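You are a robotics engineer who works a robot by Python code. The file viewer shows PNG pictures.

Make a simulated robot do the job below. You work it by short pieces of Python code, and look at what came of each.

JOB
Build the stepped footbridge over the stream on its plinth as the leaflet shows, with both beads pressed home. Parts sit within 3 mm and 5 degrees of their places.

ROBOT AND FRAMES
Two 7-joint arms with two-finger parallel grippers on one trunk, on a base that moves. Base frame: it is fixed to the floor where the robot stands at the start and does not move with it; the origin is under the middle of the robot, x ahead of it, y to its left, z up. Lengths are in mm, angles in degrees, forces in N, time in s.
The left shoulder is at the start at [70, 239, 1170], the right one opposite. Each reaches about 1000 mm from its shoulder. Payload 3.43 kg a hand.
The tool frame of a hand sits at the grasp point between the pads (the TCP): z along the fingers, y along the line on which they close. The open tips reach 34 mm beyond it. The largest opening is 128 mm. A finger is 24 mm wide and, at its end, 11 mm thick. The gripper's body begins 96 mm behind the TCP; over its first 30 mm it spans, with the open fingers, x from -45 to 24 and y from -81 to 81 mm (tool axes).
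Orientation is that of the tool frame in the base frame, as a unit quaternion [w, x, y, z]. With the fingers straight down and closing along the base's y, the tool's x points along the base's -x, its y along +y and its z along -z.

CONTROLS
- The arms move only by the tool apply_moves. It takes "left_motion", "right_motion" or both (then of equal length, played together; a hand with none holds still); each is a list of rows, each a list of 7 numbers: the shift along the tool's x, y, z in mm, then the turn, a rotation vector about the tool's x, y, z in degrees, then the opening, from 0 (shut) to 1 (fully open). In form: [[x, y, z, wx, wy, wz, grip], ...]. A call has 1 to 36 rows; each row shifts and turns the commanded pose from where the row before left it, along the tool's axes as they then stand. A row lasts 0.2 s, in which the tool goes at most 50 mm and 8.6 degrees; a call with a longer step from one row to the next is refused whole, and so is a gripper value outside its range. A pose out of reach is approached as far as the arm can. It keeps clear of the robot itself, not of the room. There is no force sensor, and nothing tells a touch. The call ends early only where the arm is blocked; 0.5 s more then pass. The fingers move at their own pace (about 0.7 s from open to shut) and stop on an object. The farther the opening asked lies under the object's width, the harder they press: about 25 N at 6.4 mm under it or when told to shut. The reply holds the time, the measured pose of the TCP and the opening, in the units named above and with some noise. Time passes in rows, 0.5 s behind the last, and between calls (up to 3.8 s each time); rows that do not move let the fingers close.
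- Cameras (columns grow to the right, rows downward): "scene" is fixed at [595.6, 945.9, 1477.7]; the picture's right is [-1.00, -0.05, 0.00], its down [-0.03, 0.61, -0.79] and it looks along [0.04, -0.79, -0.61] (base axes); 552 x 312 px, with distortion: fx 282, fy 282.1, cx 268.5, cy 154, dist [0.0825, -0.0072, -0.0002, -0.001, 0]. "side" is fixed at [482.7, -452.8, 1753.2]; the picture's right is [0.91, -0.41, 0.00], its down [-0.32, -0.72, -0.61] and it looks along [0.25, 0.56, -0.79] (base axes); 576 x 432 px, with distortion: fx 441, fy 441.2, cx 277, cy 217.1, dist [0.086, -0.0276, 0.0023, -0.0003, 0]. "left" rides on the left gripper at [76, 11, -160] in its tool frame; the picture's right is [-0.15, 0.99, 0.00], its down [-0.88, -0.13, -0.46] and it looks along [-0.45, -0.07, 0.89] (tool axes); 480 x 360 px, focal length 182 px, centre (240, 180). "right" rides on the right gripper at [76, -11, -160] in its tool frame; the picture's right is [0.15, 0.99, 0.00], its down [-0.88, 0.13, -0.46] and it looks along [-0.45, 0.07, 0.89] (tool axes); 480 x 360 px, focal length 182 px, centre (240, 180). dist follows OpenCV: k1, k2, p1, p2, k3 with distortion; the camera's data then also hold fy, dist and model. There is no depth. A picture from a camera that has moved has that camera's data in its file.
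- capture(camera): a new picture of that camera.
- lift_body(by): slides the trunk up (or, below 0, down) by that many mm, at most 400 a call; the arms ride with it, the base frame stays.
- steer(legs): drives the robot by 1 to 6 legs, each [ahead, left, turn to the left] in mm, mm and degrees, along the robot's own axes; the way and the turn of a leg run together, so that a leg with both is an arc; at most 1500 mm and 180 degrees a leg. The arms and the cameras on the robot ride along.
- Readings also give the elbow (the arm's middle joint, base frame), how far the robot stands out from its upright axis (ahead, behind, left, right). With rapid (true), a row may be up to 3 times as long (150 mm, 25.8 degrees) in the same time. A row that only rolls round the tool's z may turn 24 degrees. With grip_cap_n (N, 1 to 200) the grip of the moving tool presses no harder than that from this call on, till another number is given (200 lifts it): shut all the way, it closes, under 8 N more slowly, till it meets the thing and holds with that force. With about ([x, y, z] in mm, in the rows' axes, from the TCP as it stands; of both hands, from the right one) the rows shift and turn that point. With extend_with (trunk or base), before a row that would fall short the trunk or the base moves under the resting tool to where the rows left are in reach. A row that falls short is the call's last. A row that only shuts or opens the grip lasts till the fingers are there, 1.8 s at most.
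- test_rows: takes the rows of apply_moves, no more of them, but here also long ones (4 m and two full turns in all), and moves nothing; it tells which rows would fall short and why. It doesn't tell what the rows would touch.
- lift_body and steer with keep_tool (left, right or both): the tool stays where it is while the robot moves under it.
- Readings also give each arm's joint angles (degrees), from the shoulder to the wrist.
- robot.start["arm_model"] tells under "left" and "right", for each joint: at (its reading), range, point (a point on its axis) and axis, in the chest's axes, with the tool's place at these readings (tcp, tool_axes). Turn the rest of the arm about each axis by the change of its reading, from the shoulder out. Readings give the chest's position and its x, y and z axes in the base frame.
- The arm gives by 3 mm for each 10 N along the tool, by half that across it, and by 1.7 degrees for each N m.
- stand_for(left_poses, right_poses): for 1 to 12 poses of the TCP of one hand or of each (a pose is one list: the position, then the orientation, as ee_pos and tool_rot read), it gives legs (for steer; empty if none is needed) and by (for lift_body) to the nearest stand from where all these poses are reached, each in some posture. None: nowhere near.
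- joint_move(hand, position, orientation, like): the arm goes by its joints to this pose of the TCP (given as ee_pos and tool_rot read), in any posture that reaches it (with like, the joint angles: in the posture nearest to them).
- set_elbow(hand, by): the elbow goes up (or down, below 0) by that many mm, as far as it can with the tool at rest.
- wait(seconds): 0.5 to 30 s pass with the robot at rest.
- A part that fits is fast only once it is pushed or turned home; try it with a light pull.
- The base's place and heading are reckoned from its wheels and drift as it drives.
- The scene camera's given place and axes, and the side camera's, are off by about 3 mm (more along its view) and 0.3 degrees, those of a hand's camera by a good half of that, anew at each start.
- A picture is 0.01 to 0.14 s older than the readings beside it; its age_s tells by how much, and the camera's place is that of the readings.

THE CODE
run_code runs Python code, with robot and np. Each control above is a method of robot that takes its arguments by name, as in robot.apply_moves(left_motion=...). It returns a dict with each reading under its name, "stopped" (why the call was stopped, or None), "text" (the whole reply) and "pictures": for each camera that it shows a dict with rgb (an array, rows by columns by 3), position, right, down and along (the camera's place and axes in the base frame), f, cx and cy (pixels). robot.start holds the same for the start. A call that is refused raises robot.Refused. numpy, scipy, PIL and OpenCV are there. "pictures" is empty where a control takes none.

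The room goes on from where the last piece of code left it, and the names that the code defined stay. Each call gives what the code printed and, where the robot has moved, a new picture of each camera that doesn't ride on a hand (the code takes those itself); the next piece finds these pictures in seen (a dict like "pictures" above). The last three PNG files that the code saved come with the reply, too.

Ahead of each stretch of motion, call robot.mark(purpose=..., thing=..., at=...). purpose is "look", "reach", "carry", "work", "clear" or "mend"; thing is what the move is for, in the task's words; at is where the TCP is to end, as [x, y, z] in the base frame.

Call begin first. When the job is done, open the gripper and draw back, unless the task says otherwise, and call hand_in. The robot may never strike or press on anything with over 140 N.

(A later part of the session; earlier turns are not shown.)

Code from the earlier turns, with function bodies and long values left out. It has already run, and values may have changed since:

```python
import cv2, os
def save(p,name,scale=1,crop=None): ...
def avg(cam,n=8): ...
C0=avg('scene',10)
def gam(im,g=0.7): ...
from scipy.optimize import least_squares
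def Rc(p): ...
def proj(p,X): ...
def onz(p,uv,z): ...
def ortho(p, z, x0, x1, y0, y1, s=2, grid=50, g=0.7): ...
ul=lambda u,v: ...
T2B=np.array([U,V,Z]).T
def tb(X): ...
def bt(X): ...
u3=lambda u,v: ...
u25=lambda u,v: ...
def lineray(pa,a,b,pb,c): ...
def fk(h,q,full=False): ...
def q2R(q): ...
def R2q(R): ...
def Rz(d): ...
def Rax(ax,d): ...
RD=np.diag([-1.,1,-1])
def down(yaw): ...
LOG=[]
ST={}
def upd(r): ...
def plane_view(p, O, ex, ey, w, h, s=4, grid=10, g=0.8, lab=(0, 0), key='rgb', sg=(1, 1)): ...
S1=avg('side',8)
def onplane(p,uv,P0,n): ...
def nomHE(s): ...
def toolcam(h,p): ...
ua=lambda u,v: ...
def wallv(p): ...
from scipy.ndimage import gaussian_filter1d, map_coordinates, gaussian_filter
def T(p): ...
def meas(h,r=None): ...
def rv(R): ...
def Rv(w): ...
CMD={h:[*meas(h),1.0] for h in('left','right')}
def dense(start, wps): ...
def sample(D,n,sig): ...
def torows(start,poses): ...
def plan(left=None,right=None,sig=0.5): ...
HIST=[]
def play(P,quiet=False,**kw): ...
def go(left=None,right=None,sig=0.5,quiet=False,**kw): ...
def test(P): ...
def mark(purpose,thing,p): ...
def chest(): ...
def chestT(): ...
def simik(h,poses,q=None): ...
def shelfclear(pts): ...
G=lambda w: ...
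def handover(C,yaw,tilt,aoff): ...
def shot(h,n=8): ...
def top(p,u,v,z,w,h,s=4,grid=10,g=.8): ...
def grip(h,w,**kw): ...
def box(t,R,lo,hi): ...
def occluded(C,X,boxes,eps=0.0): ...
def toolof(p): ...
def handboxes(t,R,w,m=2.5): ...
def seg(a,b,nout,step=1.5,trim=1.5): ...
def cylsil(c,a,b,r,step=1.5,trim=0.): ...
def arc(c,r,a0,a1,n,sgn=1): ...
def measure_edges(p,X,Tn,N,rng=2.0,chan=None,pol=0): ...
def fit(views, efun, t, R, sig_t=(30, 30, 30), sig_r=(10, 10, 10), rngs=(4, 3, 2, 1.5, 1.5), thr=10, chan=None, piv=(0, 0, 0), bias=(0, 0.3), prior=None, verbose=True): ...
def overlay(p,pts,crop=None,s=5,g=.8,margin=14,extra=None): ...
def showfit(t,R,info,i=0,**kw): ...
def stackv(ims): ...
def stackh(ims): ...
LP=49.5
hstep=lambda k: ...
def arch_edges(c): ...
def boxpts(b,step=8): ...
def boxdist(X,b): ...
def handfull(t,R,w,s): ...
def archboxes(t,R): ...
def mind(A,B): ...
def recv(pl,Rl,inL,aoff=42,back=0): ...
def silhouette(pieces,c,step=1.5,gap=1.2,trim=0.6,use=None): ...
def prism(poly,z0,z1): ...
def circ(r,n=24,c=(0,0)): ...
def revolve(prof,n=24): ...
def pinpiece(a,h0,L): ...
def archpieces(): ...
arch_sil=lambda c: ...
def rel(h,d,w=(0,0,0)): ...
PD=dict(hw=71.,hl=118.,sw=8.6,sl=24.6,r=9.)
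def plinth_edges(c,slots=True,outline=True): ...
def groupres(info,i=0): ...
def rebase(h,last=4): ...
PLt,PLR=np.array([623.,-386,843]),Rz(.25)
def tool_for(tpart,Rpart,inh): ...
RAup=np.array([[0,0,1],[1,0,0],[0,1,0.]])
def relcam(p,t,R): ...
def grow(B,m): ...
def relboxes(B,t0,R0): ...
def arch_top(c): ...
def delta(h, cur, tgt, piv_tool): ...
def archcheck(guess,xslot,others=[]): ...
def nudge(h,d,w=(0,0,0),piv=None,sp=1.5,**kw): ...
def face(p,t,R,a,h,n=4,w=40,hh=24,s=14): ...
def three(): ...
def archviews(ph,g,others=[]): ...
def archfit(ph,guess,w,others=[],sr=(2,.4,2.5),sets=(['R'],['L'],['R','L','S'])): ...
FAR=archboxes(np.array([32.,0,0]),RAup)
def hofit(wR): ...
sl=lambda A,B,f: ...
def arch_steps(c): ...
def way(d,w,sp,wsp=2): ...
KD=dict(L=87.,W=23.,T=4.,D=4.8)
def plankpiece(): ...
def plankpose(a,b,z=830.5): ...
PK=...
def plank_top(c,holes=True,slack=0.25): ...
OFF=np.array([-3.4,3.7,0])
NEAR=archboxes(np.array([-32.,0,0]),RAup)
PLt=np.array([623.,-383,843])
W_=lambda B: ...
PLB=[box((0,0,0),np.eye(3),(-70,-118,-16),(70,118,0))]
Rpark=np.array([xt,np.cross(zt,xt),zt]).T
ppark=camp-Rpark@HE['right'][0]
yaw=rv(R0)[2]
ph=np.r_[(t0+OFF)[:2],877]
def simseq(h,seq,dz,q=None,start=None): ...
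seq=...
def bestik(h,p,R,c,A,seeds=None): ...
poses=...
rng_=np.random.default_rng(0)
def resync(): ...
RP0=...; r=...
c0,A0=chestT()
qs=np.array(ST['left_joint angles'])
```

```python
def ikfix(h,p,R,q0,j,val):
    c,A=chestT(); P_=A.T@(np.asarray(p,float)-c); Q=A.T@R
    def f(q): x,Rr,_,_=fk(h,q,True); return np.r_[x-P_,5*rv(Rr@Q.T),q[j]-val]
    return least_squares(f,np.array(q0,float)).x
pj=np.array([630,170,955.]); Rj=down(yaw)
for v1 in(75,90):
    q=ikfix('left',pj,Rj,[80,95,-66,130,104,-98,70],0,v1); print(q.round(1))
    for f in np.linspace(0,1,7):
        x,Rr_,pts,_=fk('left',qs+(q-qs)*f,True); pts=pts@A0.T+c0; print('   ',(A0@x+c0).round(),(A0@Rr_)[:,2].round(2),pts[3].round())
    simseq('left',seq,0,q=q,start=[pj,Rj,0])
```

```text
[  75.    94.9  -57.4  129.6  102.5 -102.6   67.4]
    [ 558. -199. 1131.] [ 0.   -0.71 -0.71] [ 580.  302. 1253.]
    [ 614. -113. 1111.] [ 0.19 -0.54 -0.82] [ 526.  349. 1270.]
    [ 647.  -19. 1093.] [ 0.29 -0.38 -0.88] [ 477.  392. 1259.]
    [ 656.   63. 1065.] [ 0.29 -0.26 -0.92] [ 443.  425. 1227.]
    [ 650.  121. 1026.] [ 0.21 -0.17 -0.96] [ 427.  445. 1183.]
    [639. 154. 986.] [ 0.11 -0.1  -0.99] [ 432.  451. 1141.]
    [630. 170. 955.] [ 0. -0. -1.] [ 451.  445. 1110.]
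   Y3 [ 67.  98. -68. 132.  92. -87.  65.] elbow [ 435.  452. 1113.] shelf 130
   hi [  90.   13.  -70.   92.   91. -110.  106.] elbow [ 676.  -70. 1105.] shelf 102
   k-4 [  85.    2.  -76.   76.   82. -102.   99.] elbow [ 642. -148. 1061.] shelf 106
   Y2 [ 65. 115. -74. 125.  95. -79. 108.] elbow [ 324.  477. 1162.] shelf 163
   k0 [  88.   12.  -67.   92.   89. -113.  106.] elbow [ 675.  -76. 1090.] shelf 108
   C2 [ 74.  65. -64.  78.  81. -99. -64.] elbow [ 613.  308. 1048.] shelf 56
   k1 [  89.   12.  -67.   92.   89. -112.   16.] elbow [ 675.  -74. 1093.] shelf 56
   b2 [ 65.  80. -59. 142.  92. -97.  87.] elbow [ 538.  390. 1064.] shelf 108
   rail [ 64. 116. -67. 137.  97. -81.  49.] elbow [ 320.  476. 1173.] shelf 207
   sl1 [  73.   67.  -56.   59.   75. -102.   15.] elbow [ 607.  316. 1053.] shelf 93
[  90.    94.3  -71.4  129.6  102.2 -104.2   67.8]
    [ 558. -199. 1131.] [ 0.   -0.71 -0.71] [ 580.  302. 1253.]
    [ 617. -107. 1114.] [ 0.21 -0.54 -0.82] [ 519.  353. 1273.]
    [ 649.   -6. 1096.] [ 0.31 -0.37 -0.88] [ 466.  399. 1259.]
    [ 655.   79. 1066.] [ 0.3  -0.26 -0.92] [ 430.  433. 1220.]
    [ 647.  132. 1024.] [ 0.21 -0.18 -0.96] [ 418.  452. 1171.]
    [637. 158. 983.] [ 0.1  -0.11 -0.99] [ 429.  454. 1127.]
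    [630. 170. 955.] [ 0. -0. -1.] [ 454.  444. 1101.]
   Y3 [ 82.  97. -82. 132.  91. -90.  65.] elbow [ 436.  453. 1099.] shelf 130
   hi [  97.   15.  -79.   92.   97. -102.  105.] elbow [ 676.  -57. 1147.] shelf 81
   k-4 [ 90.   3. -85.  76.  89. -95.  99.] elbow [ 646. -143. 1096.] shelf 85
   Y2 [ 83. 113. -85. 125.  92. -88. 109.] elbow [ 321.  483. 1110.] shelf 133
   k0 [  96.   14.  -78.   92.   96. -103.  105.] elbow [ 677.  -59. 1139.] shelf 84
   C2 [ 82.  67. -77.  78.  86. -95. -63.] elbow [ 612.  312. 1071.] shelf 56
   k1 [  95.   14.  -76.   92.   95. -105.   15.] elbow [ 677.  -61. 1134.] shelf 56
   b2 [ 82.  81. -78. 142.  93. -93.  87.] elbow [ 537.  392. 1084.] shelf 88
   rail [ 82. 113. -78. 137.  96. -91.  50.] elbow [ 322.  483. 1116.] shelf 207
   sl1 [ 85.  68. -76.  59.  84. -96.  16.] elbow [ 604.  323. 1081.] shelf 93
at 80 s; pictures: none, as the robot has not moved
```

```python
q=ikfix('left',pj,Rj,[80,95,-66,130,104,-98,70],0,92)
mark('reach','yellow plank',(ph[0],ph[1],861))
r=upd(robot.joint_move(hand='left',position=[float(x) for x in bt(pj)],orientation=[float(x) for x in R2q(T2B@Rj)],like=[float(x) for x in q]))
print(r['stopped'],r['time_s'],r['left_joint angles'],meas('left')[0],rv(meas('left')[1]@Rj.T),tb(r['left_elbow']),r['chest position'])
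CMD['left'][:2]=[pj.copy(),Rj.copy()]; HIST[:]=[x for x in HIST if x[0]!='left']
if r['stopped'] is None and np.linalg.norm(meas('left')[0]-pj)<5:
    go(left=[(ph+[0,0,15],None,G(34),35),(ph,None,None,15)])
    Lp=shot('left',8); tt,Rt=toolof(Lp)
    t,R,info=fit([(Lp,handboxes(tt,Rt,Lp['w']))],plank_top,PK['Y3'][0]+OFF,PK['Y3'][1],sig_t=(5,5,3),sig_r=(.15,.15,3),chan=(.7,.7,-.1),rngs=(5,3,2,1.5,1.2))
    print(t,rv(R),'in tool',Rt.T@(t-tt),rv(Rt.T@R@RD)); save(showfit(t,R,info,s=5,margin=50),'a.png')
```

```text
None 87.3 [76.9, 94.9, -57.7, 130.1, 103.5, -103.7, 68.0] [630.57 168.6  955.1 ] [0.01 0.11 0.03] [ 454.56  448.55 1107.2 ] [135.4, -92.0, 1085.3]
left t 89.0 n 6 cmd [629.85 176.45 877.  ] meas-cmd [-0.34 -0.77 -0.9 ] rot [ 0.14  0.22 -0.08] w 33.6 elbow [ 434.  456. 1108.] q [69.1, 98.2, -66.1, 132.1, 94.4, -90.4, 65.5] chest z 1085.3
fit n 24 mad 0.281 bias 0.02 dx [ 0.06 -4.01  0.19 -0.    0.    0.72] sd [5.   0.79 2.99 0.15 0.15 2.02]
[630.25 172.46 830.69] [-0.    0.    5.59] in tool [-1.06 -3.93 46.71] [-0.03 -0.16 -0.89]
at 89 s; pictures: scene, side, a.png
```

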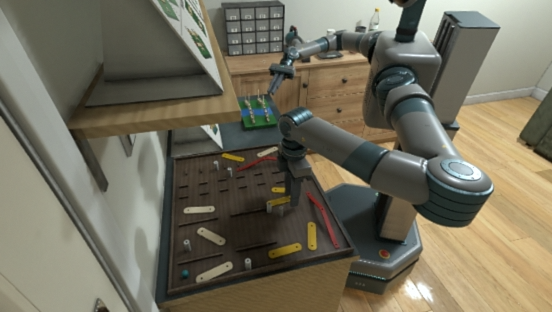

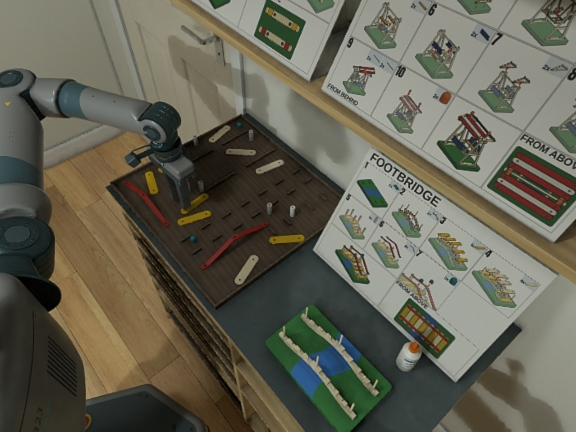

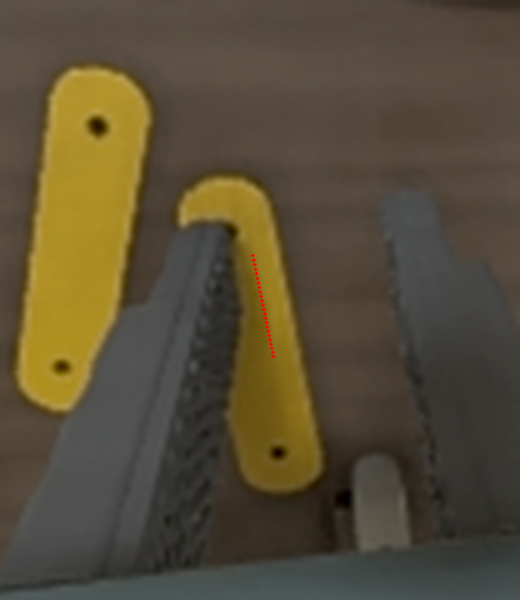

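```python
Sx=T(avg('side',6))
save(stackh([top(Lp,680,170,831,300,240,2.8,20,.7),top(Sx,680,170,831,300,240,2.8,20,.7)]),'a.png')
print(Lp['position'],toolof(Lp)[0],Lp['meas'][0])
t,R,info=fit([(RP0,handboxes(*toolof(RP0),11)+W_(grow(FAR+NEAR,3)))],plinth_edges,PLt,PLR,sig_t=(10,10,5),sig_r=(.3,.3,1),bias=(0.2,.2),thr=4,rngs=(8,6,4,3,2,1.5)); print(t,rv(R))
save(showfit(t,R,info,s=4),'b.png')
```

```text
[ 552.98  181.18 1037.6 ] [628.99 176.32 877.4 ] [629.51 175.68 876.1 ]
fit n 130 mad 0.100 bias 0.21 dx [-10.56  -1.17   2.9    0.09   0.     0.03] sd [1.83 1.8  1.94 0.28 0.29 0.57]
[ 612.44 -384.21  845.9 ] [0.09 0.   0.28]
at 89 s; pictures: a.png, b.png
```

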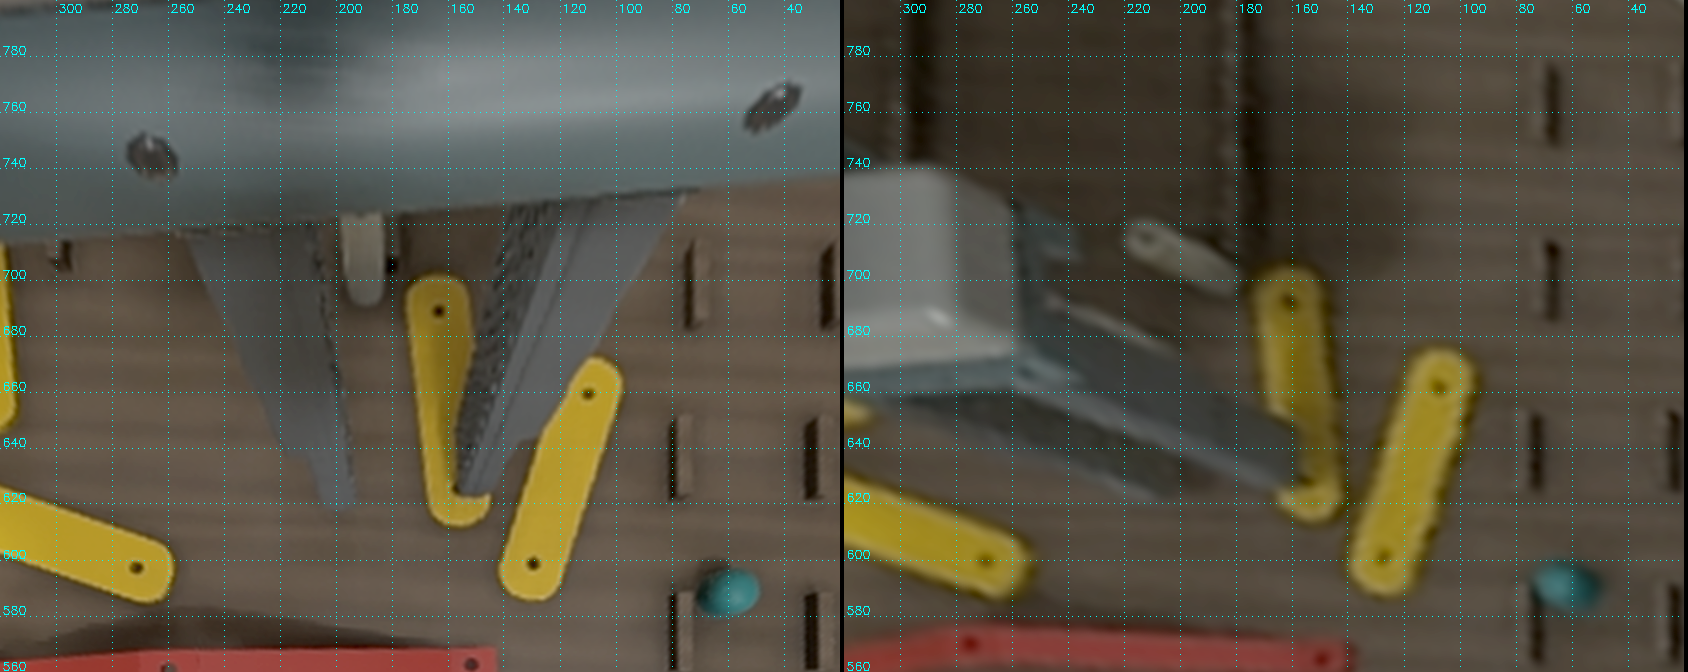

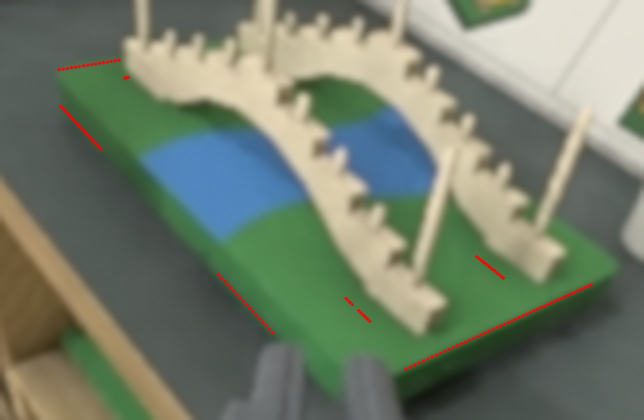

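```python
Cx=T(avg('scene',6))
save(stackv([stackh([cv2.resize(gam(x['rgb'],.7)[140:300,160:360],None,fx=4,fy=4,interpolation=cv2.INTER_CUBIC) for x in(C0,Cx)]),stackh([cv2.resize(gam(x['rgb'],.7)[110:310,100:340],None,fx=3.3,fy=3.3,interpolation=cv2.INTER_CUBIC) for x in(S1,Sx)])]),'a.png')
t,R,info=fit([(Lp,handboxes(tt,Rt,Lp['w']))],plank_top,*plankpose((625,157.5),(689,163.5)),sig_t=(5,5,1),sig_r=(.15,.15,3),chan=(.7,.7,-.1),rngs=(3,2,1.5,1.2))
print(t,rv(R),'in tool',Rt.T@(t-tt),rv(Rt.T@R@RD))
t4,R4,info=fit([(Lp,handboxes(tt,Rt,Lp['w']))],plank_top,PK['Y4'][0]+OFF,PK['Y4'][1],sig_t=(5,5,3),sig_r=(.15,.15,3),chan=(.7,.7,-.1),rngs=(3,2,1.5,1.2)); print(t4,t4-PK['Y4'][0],rv(R4))
print(LOG[-2]['time_s'],LOG[-3]['time_s'])
```

```text
fit n 45 mad 0.123 bias 0.22 dx [ 0.21 -0.92  0.04  0.    0.    1.19] sd [0.81 0.47 0.97 0.15 0.15 0.72]
[657.29 159.61 830.54] [0.   0.   6.54] in tool [-26.96 -18.96  46.79] [-0.02 -0.15 -1.84]
fit n 97 mad 0.115 bias 0.16 dx [ 1.53 -0.98  0.67  0.   -0.    0.53] sd [0.59 0.32 1.25 0.15 0.15 0.23]
[628.99 119.78 831.17] [-2.26  2.28  0.67] [  0.    -0.   -17.76]
87.3 79.7
at 89 s; pictures: a.png
```

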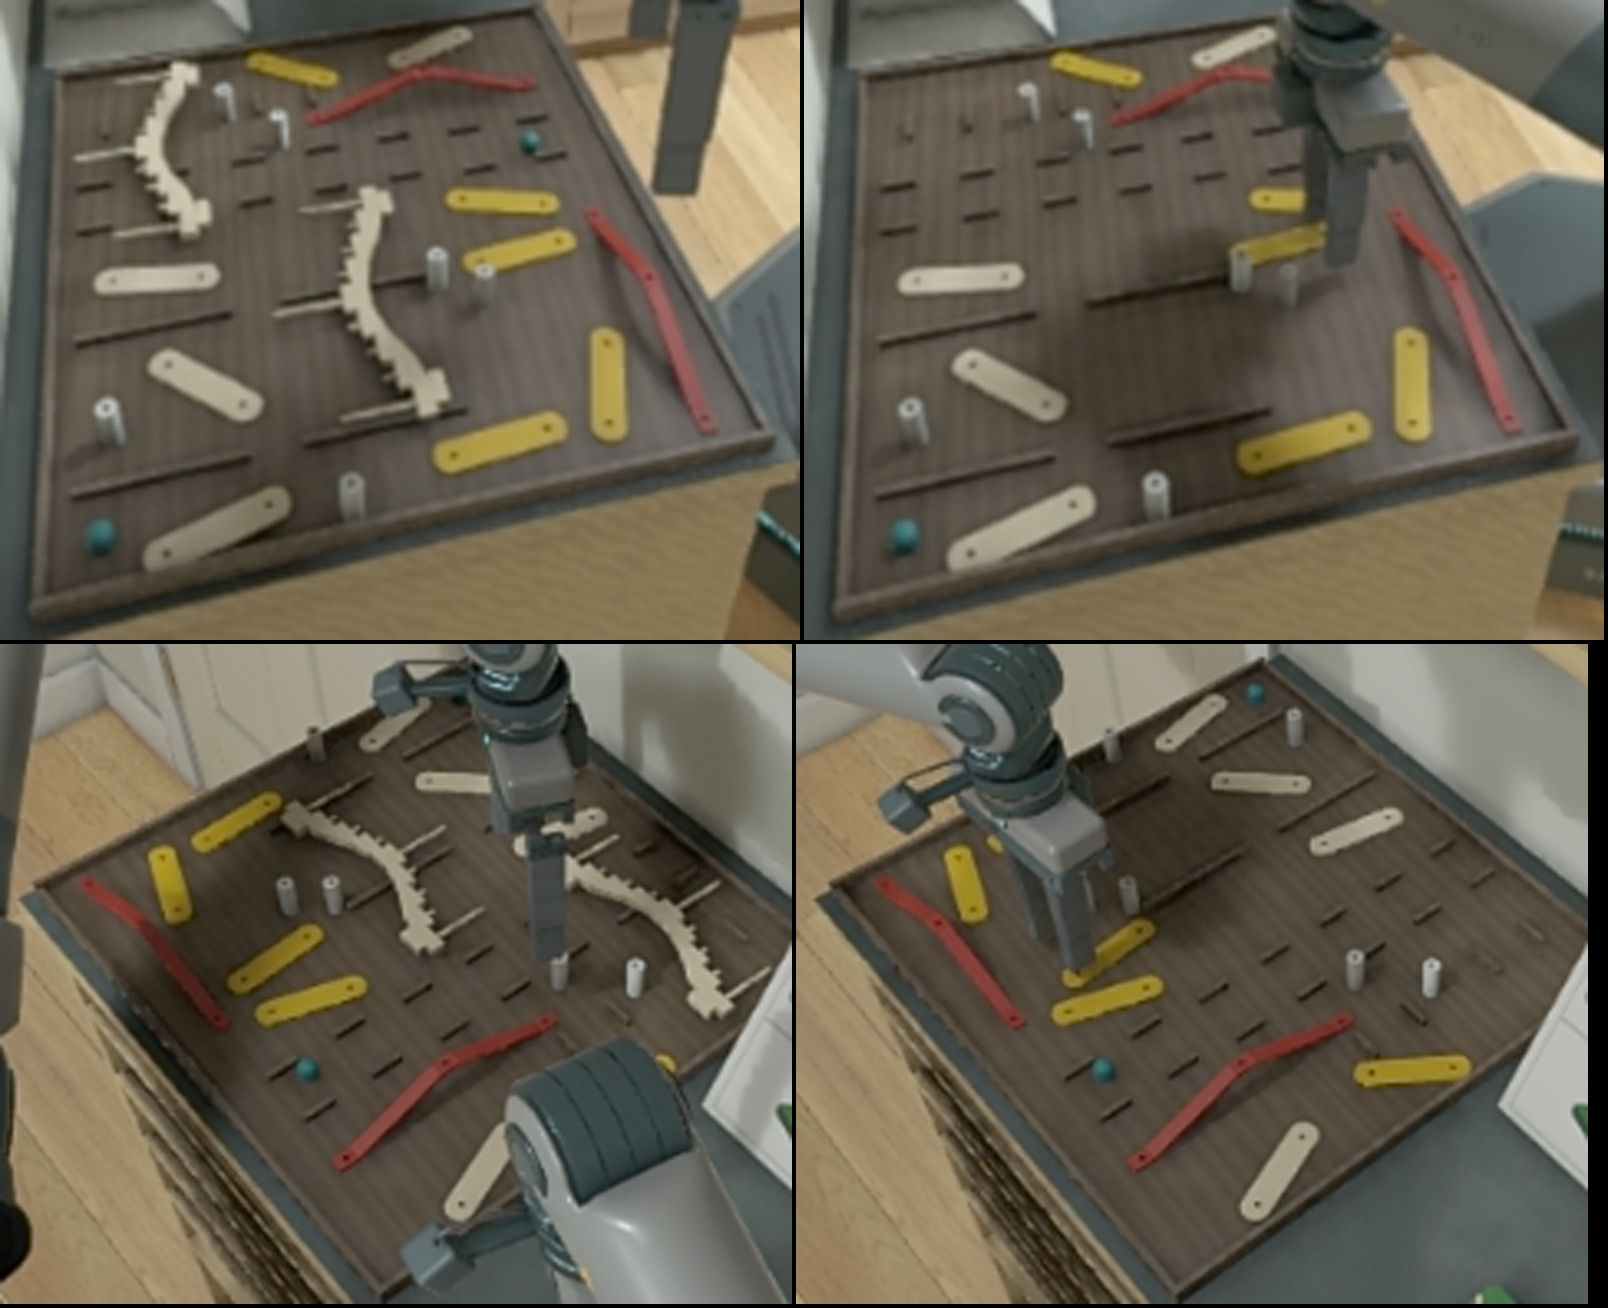

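```python
YM=-0.5   # finger midline in the left camera's tool frame
def intool(p,t,R): tt,Rt=toolof(p); return Rt.T@(t-tt),Rt.T@R
def plankfit(p,t0,R0,col,sig_t=(5,5,2),sig_r=(.15,.15,3),rngs=(4,3,2,1.5,1.2),extra=[],verbose=True):
    t,R,info=fit([(p,handboxes(*toolof(p),p['w'],1.5)+extra)],plank_top,t0,R0,sig_t=sig_t,sig_r=sig_r,chan=col,rngs=rngs,bias=(.05,.12),verbose=False)
    a,B=intool(p,t,R)
    if verbose: print('plank',t,rv(R),'in tool',a,'n',info['n'],'mad %.2f'%info['mad'],'sd',info['sd'][:6])
    return t,R,info
YC=(.7,.7,-.1);CC=(.6,.6,.5)
p1,Rg=rel('left',(-27,-18.5,3),(0,0,1.6)); p2,_=rel('left',(-27,-18.5,9))
print(rv(Rg@RD))
if abs(rv(Rg@RD)[2]-6.5)>1: Rg=rel('left',(0,0,0),(0,0,-1.6))[1]
mark('reach','yellow plank',p2-[0,0,7])
go(left=[(p1,Rg,None,18),(p2,None,None,6)],sig=.4)
Lp=shot('left',8); t,R,info=plankfit(Lp,t,R,YC); save(showfit(t,R,info,s=6,margin=25),'a.png')
```

```text
[0.   0.   3.27]
left t 90.4 n 5 cmd [658.32 160.31 868.  ] meas-cmd [ 0.25 -0.32 -0.9 ] rot [-0.2   0.36 -0.18] w 33.6 elbow [ 468.  441. 1096.] q [68.1, 93.2, -65.5, 128.0, 92.8, -91.3, 67.5] chest z 1085.3
plank [657.37 159.15 831.03] [0.   0.   6.26] in tool [-0.01  0.16 37.8 ] n 185 mad 0.09 sd [0.38 0.08 0.84 0.15 0.15 0.16]
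at 90 s; pictures: scene, side, a.png
```

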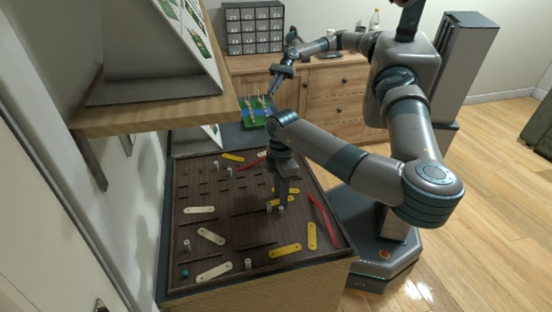

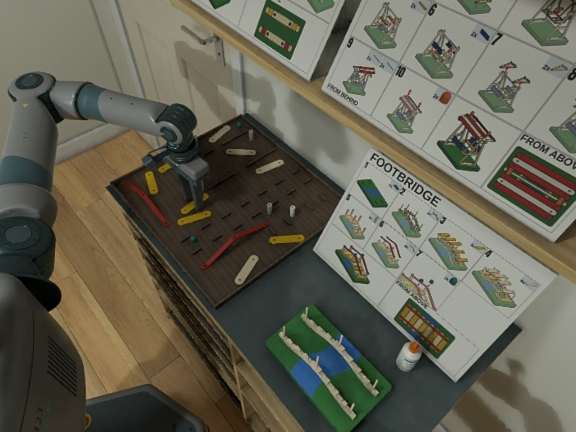

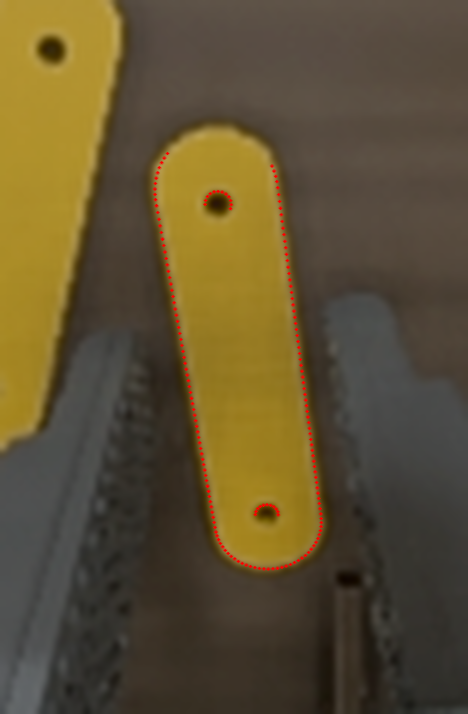

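```python
def camshift(p0,p1,z,guess,rows=(5,200),cols=(60,420),boxes=[]):
    # pose of camera p1 against p0 (both in p0's world), from a plane at height z
    g=lambda p:gaussian_filter(np.log(p['f32'].mean(2)+15),1.0)-gaussian_filter(np.log(p['f32'].mean(2)+15),4)
    I0,I1=g(p0),g(p1); vv,uu=np.mgrid[rows[0]:rows[1],cols[0]:cols[1]]; gy,gx=np.gradient(I0)
    k=(np.hypot(gx,gy)[vv,uu]>.02); uv=np.c_[uu[k],vv[k]].astype(float); X=onz(p0,uv,z)
    tt,Rt=toolof(p0); ok=~occluded(p0['position'],X,handboxes(tt,Rt,p0['w'],7)+boxes)&~occluded(p0['position']+guess,X,handboxes(tt+guess,Rt,p1['w'],7)+boxes)
    X=X[ok];uv=uv[ok]; a=I0[uv[:,1].astype(int),uv[:,0].astype(int)]
    def cam(x):
        q=dict(p0); q['position']=p0['position']+x[:3]; q['right'],q['down'],q['along']=Rc(p0)@Rv(x[3:6]).T; return q
    def f(x):
        w=proj(cam(x),X); return np.r_[map_coordinates(I1,[w[:,1],w[:,0]],order=1,mode='nearest')-a,x[3:6]*.3]
    s=least_squares(f,np.r_[guess,0,0,0],loss='soft_l1',f_scale=.02,x_scale=[1,1,1,.2,.2,.2]); return s.x
p1,_=rel('left',(0,.5,9))
go(left=[(p1,None,G(31),3)],sig=.3)
Lq=shot('left',8); print(camshift(Lp,Lq,829.5,np.array([0,.5,-8.])))
t,R,info=plankfit(Lq,t,R,YC)
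```

```text
left t 91.5 n 5 cmd [658.27 160.81 859.  ] meas-cmd [0.4 0.2 1.4] rot [-0.09  0.24 -0.18] w 31.2 elbow [ 466.  441. 1098.] q [67.3, 93.4, -66.2, 128.2, 91.9, -90.0, 67.4] chest z 1085.4
[ 0.02  0.45 -7.8   0.07  0.01  0.  ]
plank [657.44 160.48 831.11] [0.   0.   6.35] in tool [ 0.32 -0.52 29.69] n 185 mad 0.08 sd [0.33 0.08 0.75 0.15 0.15 0.15]
at 91 s; pictures: scene, side
```

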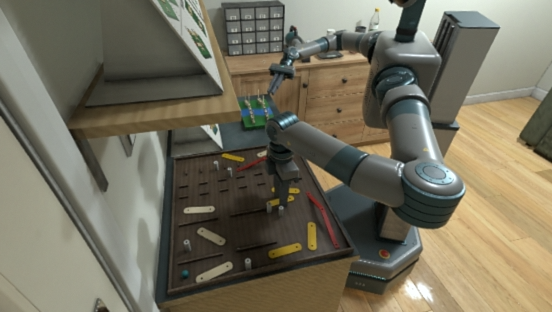

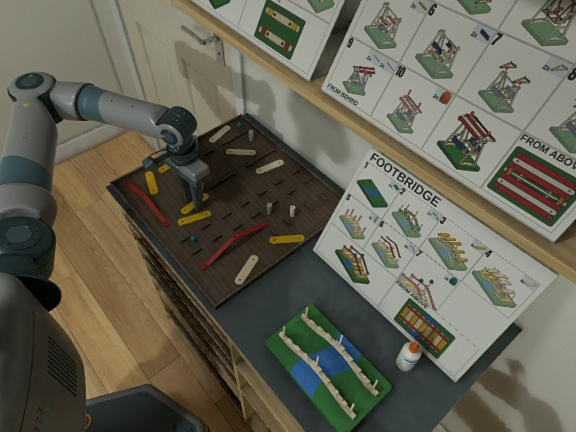

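```python
ZC=29.9
go(left=[(rel('left',(0,0,-1.0))[0],None,G(17),1)],sig=.1)
Lq=shot('left',8); t,R,info=plankfit(Lq,t,R,YC,sig_r=(1,1,3)); inP=intool(Lq,t,R); print(rv(inP[1]@RD),ST['left_width'])
save(showfit(t,R,info,s=6,margin=25),'a.png')
def bridge_boxes(): 
    B=FAR+NEAR
    for o in PLACED: B=B+o['boxes']
    return B
PLACED=[]
PLt=np.array([623.,-383,843])+[1,-1.4,0]
def target_tool(tp,Rp,inh): return tool_for(PLt+PLR@np.asarray(tp,float),PLR@Rp,inh)
pt,Rt_=target_tool((0,0,44+LP+KD['T']+6),np.eye(3),(inP[0]-[0,YM,0],RD)); print(pt)
P=plan(left=[(CMD['left'][0]+[0,0,12],None,None,10),(CMD['left'][0]+[-3,-10,50],None,None,30),((623,-230,990),Rt_,None),(pt+[0,15,8],None,None),(pt,None,None,15)])
o=simik('left',P['left']); print(len(o),o[-1][0].round(),o[-1][1][3].round(),min(shelfclear(x[1]) for x in o)); print(test(P))
```

```text
left t 92.2 n 2 cmd [658.27 160.81 860.  ] meas-cmd [-0.11  0.24  0.4 ] rot [-0.01 -0.11 -0.18] w 21.3 elbow [ 464.  441. 1096.] q [67.2, 93.6, -66.2, 128.5, 91.6, -89.8, 67.6] chest z 1085.3
plank [658.46 159.65 830.67] [-0.06  0.17  5.82] in tool [ 0.05 -0.5  29.31] n 107 mad 0.12 sd [0.44 0.12 1.13 0.98 0.76 0.21]
[-0.07  0.29  0.38] 21.3
[ 624.05 -384.4   975.41]
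19 [  90.   13.  -70.   92.   90. -110.  106.] [ 677.  -71. 1096.] 96.69492467612838
every row is in reach
at 92 s; pictures: scene, side, a.png
```

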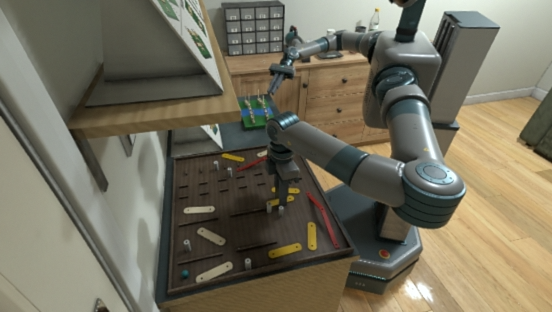

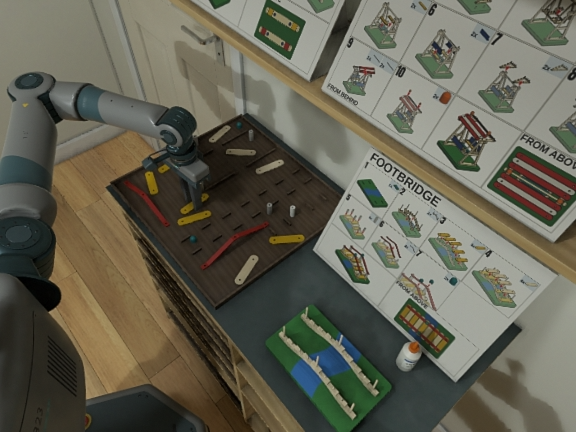

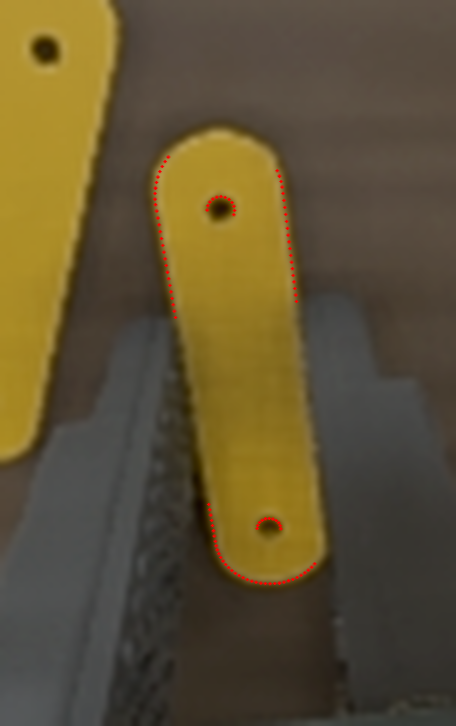

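```python
mark('carry','yellow plank',pt-[0,0,55]); play(P)
Lh=shot('left',12); Rh_=shot('right',12)
save(stackh([cv2.resize(gam(Lh['rgb'],.8)[20:230,100:380],None,fx=4,fy=4,interpolation=cv2.INTER_CUBIC),cv2.resize(gam(Rh_['rgb'],.8)[0:170,160:330],None,fx=4,fy=4,interpolation=cv2.INTER_CUBIC)]),'a.png')
```

```text
left t 96.9 n 19 cmd [ 624.05 -384.4   975.41] meas-cmd [-1.25 -0.16 -0.71] rot [-0.02 -0.11  0.25] w 21.4 elbow [ 676.  -51. 1155.] q [98.6, 14.8, -81.9, 93.0, 98.7, -99.6, 106.1] chest z 1083.7
at 97 s; pictures: scene, side, a.png
```

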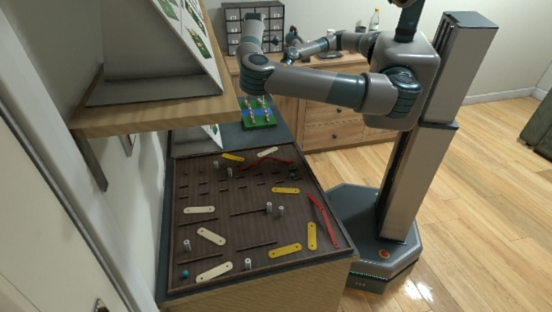

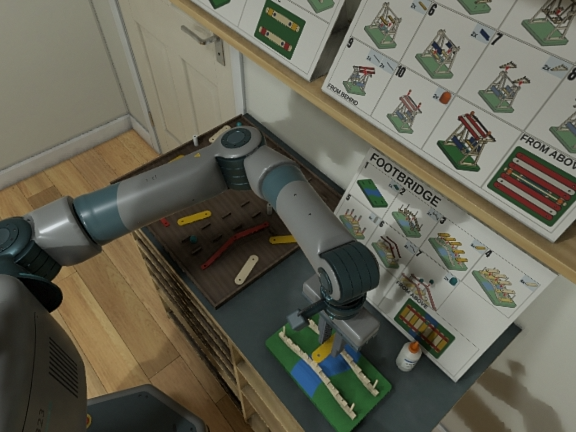

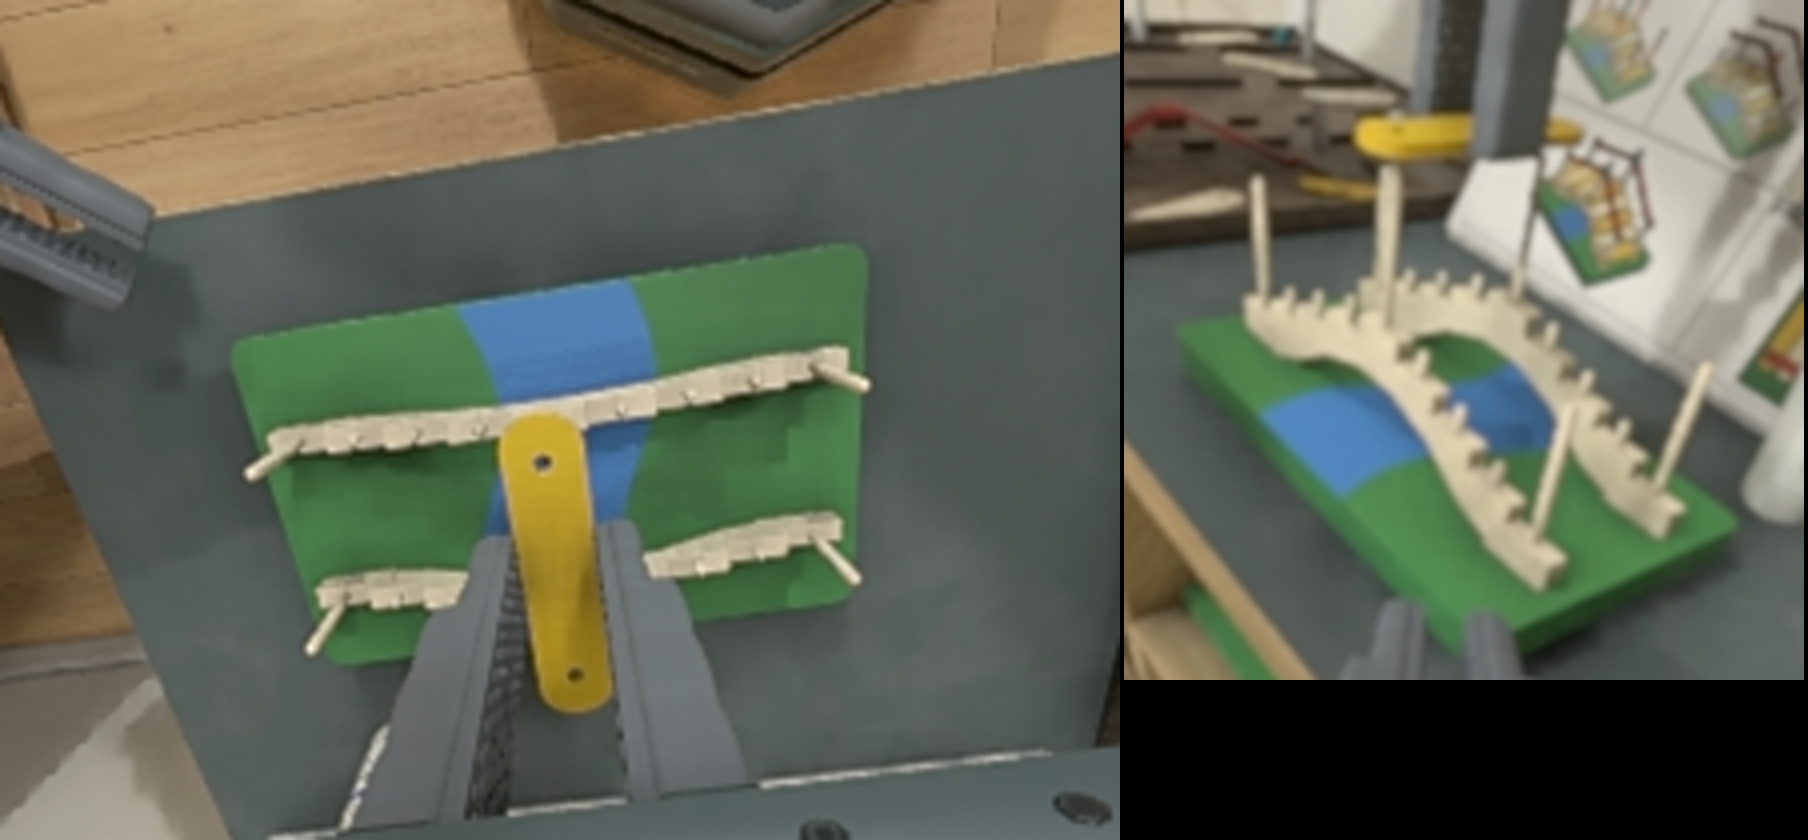

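```python
AP={'far':[np.array([32.,0,0]),RAup.copy()],'near':[np.array([-32.,0,0]),RAup.copy()]}
def xf(E,t,R):
    E=E.copy(); E[:,:3]=E[:,:3]@R.T+t; E[:,3:6]=E[:,3:6]@R.T; E[:,6:9]=E[:,6:9]@R.T; return E
def wch(E,ch): return np.c_[E[:,:9],np.tile(ch,(len(E),1))]
def placed_boxes(skip=None): return [b for o in PLACED if o is not skip for b in o['boxes']]
def behind(c,E,boxes,off=1.2):
    X=E[:,:3]+E[:,6:9]*off; return occluded(c,c+(X-c)*2.0,boxes) if boxes else np.zeros(len(E),bool)
def arch_E(c,name,t=None,R=None):
    t,R=AP[name] if t is None else (t,R)
    E=xf(arch_sil(R.T@(c-t)),t,R); oth=archboxes(*AP['near' if name=='far' else 'far'])
    k=~behind(c,E,grow(oth+placed_boxes(),1.0))&(E[:,2]>0.3)
    return wch(E[k],(.8,.15,.3))
def bridge_edges(c):
    hw,hl,r=PD['hw'],PD['hl'],10
    E=[]
    for s in(-1,1):
        for y0,y1 in((-hl+r,-44),(44,hl-r)): E.append(wch(seg((s*hw,y0,0),(s*hw,y1,0),(s,0,0),2),(-.35,.9,-.35)))
        E.append(wch(seg((s*hw,-22,0),(s*hw,22,0),(s,0,0),2),(-.4,.1,.9)))
        E.append(wch(seg((-hw+r,s*hl,0),(hw-r,s*hl,0),(0,s,0),2),(-.35,.9,-.35)))
    E=np.concatenate(E); vis=((c-E[:,:3])*E[:,6:9]).sum(1)/c[2]*16
    E=E[(vis<.3)&~occluded(c,E[:,:3],grow(FAR+NEAR+placed_boxes(),2.5))]
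    out=[E,arch_E(c,'far'),arch_E(c,'near')]
    for o in PLACED:
        if o.get('edges'):
            e=xf(o['edges'](o['R'].T@(c-o['t'])),o['t'],o['R'])
            if len(e): out.append(wch(e[~behind(c,e,grow(FAR+NEAR+placed_boxes(o),.6),1.5)],o['col']))
    return np.concatenate(out)
def bridgefit(p,held=[],t0=None,R0=None,sig_r=(.15,.15,.5),rngs=(4,3,2,1.5,1.2),sig_t=(4,4,4),verbose=True):
    hb=handboxes(*toolof(p),p['w'])+held
    t,R,info=fit([(p,hb)],bridge_edges,PLt if t0 is None else t0,PLR if R0 is None else R0,sig_t=sig_t,sig_r=sig_r,rngs=rngs,bias=(.05,.15),thr=5,verbose=False)
    if verbose: print('bridge',t,rv(R),'n',info['n'],'mad %.2f b %.2f'%(info['mad'],info['bias']),'sd',info['sd'][:6])
    q=relcam(p,t,R); q['occ']=relboxes(hb,t,R); q['info']=(t,R,info); return q
def archrefine(qs,name,sig_t=(.3,.1,.4),sig_r=(1.,.15,.05),verbose=True):
    t0,R0=AP[name]
    def ef(c): return xf(arch_E(t0+R0@c,name,t0,R0),-R0.T@t0,R0.T)
    t,R,info=fit([(q,q['occ']) for q in qs],ef,t0,R0,sig_t=sig_t,sig_r=sig_r,rngs=(2,1.5,1.2),bias=(.05,.15),thr=5,verbose=False)
    if verbose: print(' ',name,t,rv(R@RAup.T),'n',info['n'],'mad %.2f'%info['mad'],'mid tip',t+R@[0,93.5,0])
    return t,R
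def plankbox(t,R): return [box(t,R,(-45,-11,-KD['T']),(45,11,0))]
tt,Rt=toolof(Lh); pw=(tt+Rt@inP[0],Rt@inP[1])
q=bridgefit(Lh,grow(plankbox(*pw),2.5))
A_={n:archrefine([q],n) for n in AP}
t,R,info=plankfit(Lh,*pw,YC,sig_t=(1,1,.5),sig_r=(.5,.5,1),rngs=(2,1.5,1.2)); print('in-hand change',intool(Lh,t,R)[0]-inP[0],rv(intool(Lh,t,R)[1]@inP[1].T))
tb_,Rb_,ib=q['info']; tp,Rp=Rb_.T@(t-tb_),Rb_.T@R; print('plank in plinth',tp,rv(Rp),'holes',tp+Rp@[32,0,-3.6],tp+Rp@[-32,0,-3.6])
save(overlay(Lh,[ib['M'][0][1]@Rb_.T+tb_,info['M'][0][1]@R.T+t],s=7),'a.png')
```

```text
bridge [ 623.71 -383.13  843.81] [-0.02 -0.04  0.16] n 471 mad 0.12 b 0.05 sd [0.12 0.14 0.39 0.13 0.13 0.07]
  far [32.05  0.01  0.01] [-0.   -0.5   0.03] n 153 mad 0.11 mid tip [31.23  0.01 93.51]
  near [-31.88  -0.05  -0.  ] [ 0.   -0.16 -0.02] n 199 mad 0.11 mid tip [-32.15  -0.05  93.5 ]
plank [ 623.44 -384.23  946.46] [0.07 0.24 0.04] in tool [ 0.1  -0.48 29.36] n 104 mad 0.11 sd [0.28 0.1  0.45 0.5  0.41 0.2 ]
in-hand change [0.05 0.03 0.05] [ 0.02  0.12 -0.03]
plank in plinth [ -0.2   -1.13 102.66] [ 0.09  0.28 -0.12] holes [31.78 -1.19 98.9 ] [-32.22  -1.05  99.21]
at 97 s; pictures: a.png
```

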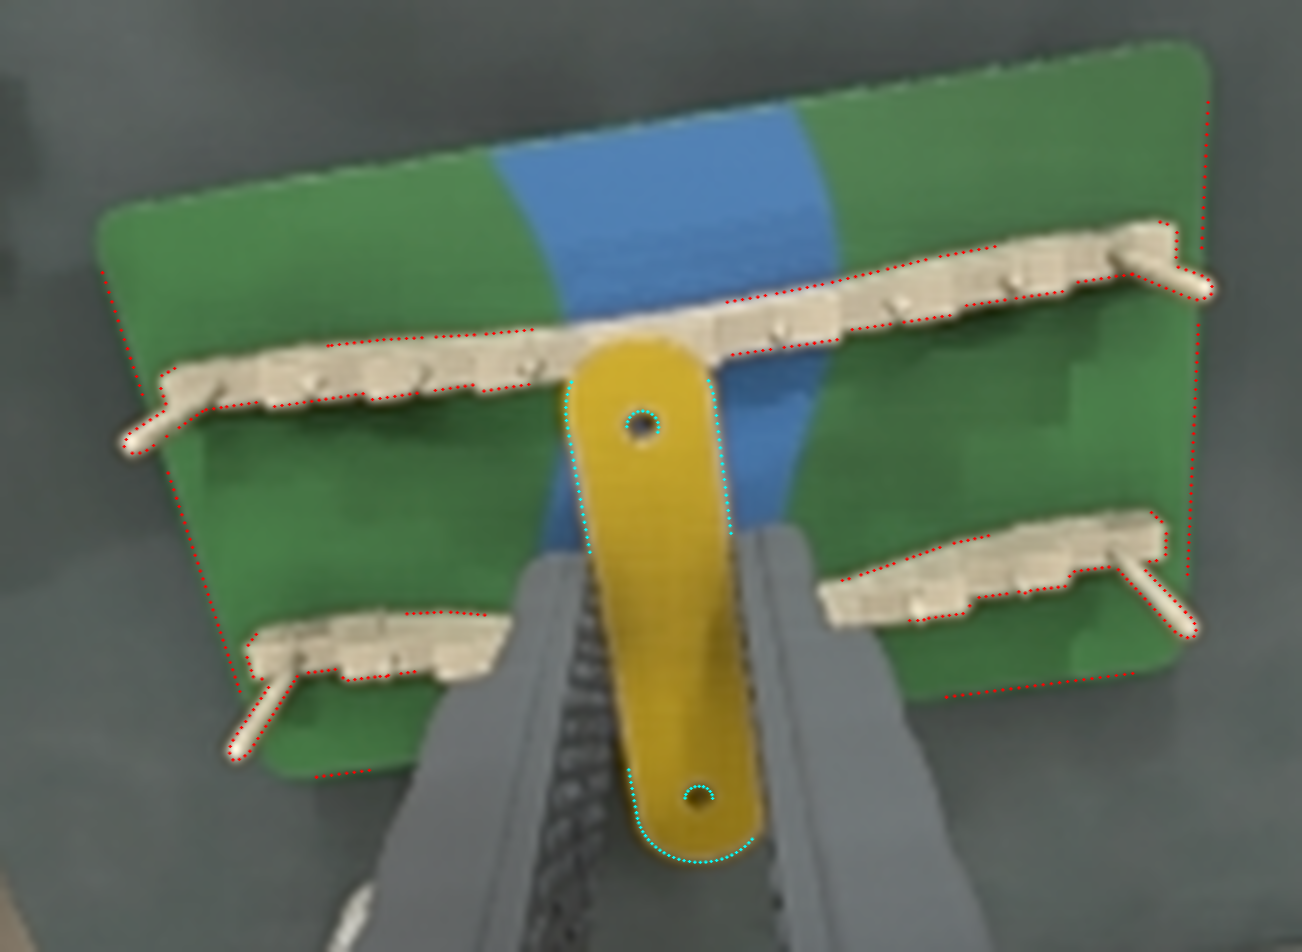

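```python
def corr(cur,tgt,piv,sp,h='left'):
    p,R=delta(h,cur,tgt,piv); return (p,R,None,sp)
def plankcheck(inh,col=YC,s=6,refine=False,crop=None):
    Lh=shot('left',10); tt,Rt=toolof(Lh); pw=(tt+Rt@inh[0],Rt@inh[1])
    q=bridgefit(Lh,grow(plankbox(*pw),2.5),verbose=False); tb_,Rb_,ib=q['info']
    pins=[b for i,b in enumerate(FAR+NEAR) if i%20 in(1,9,17)]
    t,R,info=plankfit(Lh,*pw,col,sig_t=(1,1,.5),sig_r=(.7,.7,1),rngs=(2,1.5,1.2),verbose=False,extra=[(tb_+Rb_@a,Rb_@B,lo-1.5,hi+1.5) for a,B,lo,hi in pins])
    tp,Rp=Rb_.T@(t-tb_),Rb_.T@R
    print('bridge',tb_,rv(Rb_),'n',ib['n'],'mad %.2f'%ib['mad'],'| plank',tp,rv(Rp),'n',info['n'],'mad %.2f'%info['mad'],'| slip',intool(Lh,t,R)[0]-inh[0],rv(intool(Lh,t,R)[1]@inh[1].T))
    if refine:
        for n in AP: archrefine([q],n)
    Rx=shot('right',8)
    save(stackh([overlay(Lh,[ib['M'][0][1]@Rb_.T+tb_,info['M'][0][1]@R.T+t],s=s-2,crop=crop),cv2.resize(gam(Rx['rgb'],.8)[10:160,170:325],None,fx=4,fy=4,interpolation=cv2.INTER_CUBIC)]),'a.png')
    return tp,Rp,q
cur=(tp,Rz(rv(Rp)[2]))
go(left=[corr(cur,(np.array([-.2,0,100.]),np.eye(3)),inP[0],2),corr(cur,(np.array([-.2,0,91.]),np.eye(3)),inP[0],2.5)],sig=.25)
tp,Rp,q=plankcheck(inP,refine=True)
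```

```text
left t 98.6 n 7 cmd [ 624.05 -383.27  963.75] meas-cmd [-0.13  1.1   0.15] rot [-0.02 -0.11  0.12] w 21.4 elbow [ 679.  -48. 1145.] q [97.7, 15.2, -82.3, 93.8, 97.9, -99.0, 106.4] chest z 1083.7
bridge [ 622.37 -382.2   842.89] [-0.04 -0.01  0.18] n 473 mad 0.12 | plank [ 0.15  0.4  92.44] [ 0.13  0.13 -0.18] n 87 mad 0.11 | slip [ 0.19  0.01 -0.08] [ 0.05 -0.04  0.08]
  far [31.99  0.1   0.01] [ 0.  -0.3 -0. ] n 154 mad 0.09 mid tip [31.5   0.1  93.51]
  near [-31.89  -0.04  -0.  ] [-0.   -0.08 -0.01] n 196 mad 0.11 mid tip [-32.03  -0.04  93.5 ]
at 99 s; pictures: scene, side, a.png
```

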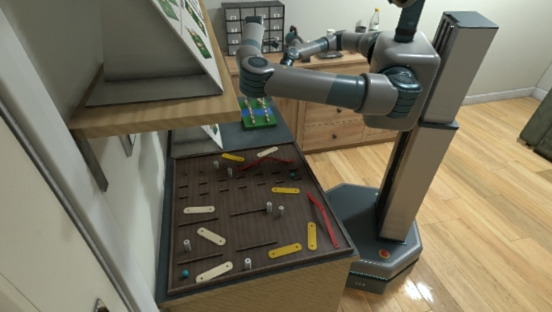

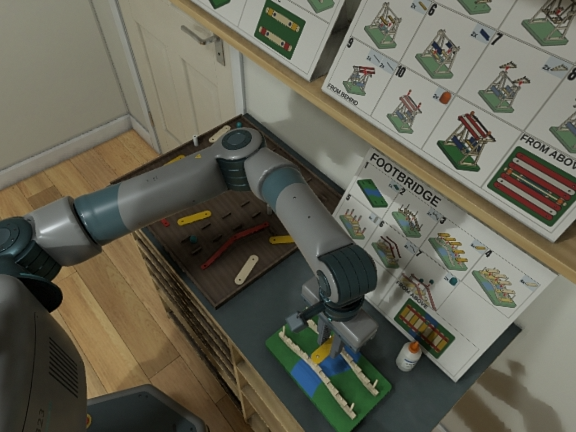

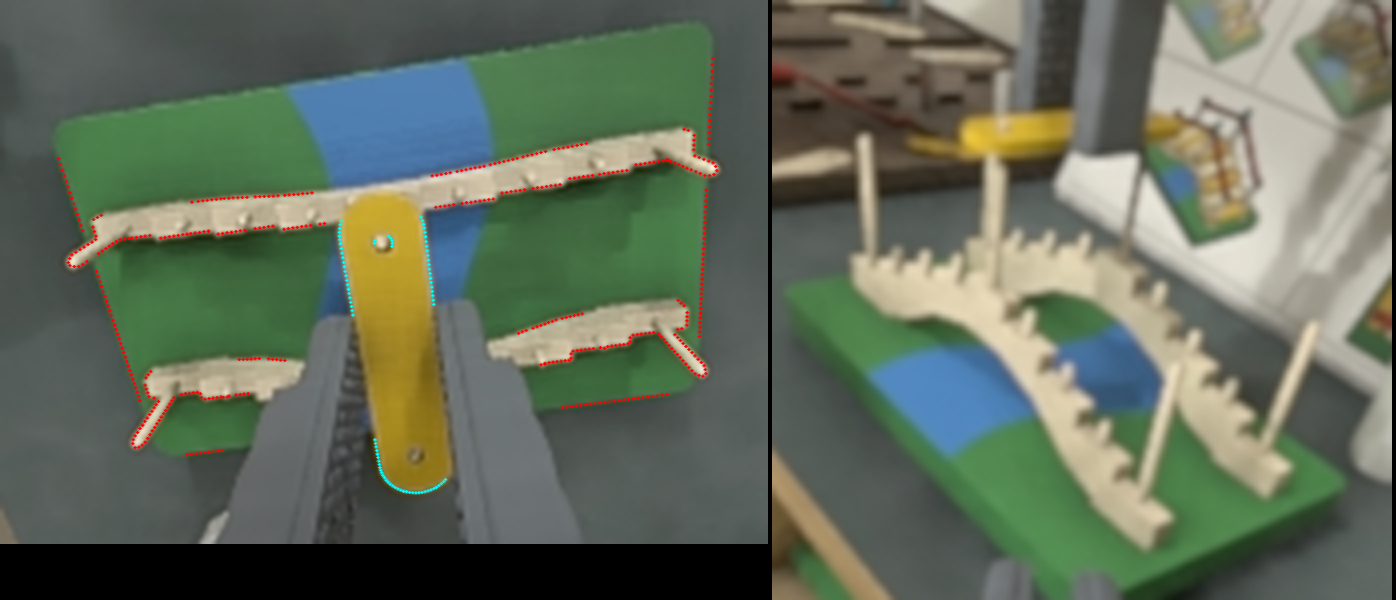

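```python
cur=(tp,np.eye(3))
go(left=[corr(cur,(np.array([0,0.1,54.]),np.eye(3)),inP[0],8),corr(cur,(np.array([0,0.1,46.8]),np.eye(3)),inP[0],3.5)],sig=.3)
tp,Rp,q=plankcheck(inP)
```

```text
left t 100.6 n 9 cmd [ 623.9  -383.57  918.11] meas-cmd [ 0.46 -0.29  0.99] rot [0.   0.   0.12] w 21.4 elbow [ 684.  -47. 1121.] q [94.0, 15.6, -84.8, 95.3, 94.3, -95.7, 106.7] chest z 1087.9
bridge [ 624.06 -384.    843.64] [-0.05  0.    0.18] n 521 mad 0.12 | plank [ 0.51 -0.54 47.91] [ 0.04  0.04 -0.16] n 71 mad 0.12 | slip [ 0.02  0.03 -0.08] [ 0.03 -0.12  0.01]
at 101 s; pictures: scene, side, a.png
```

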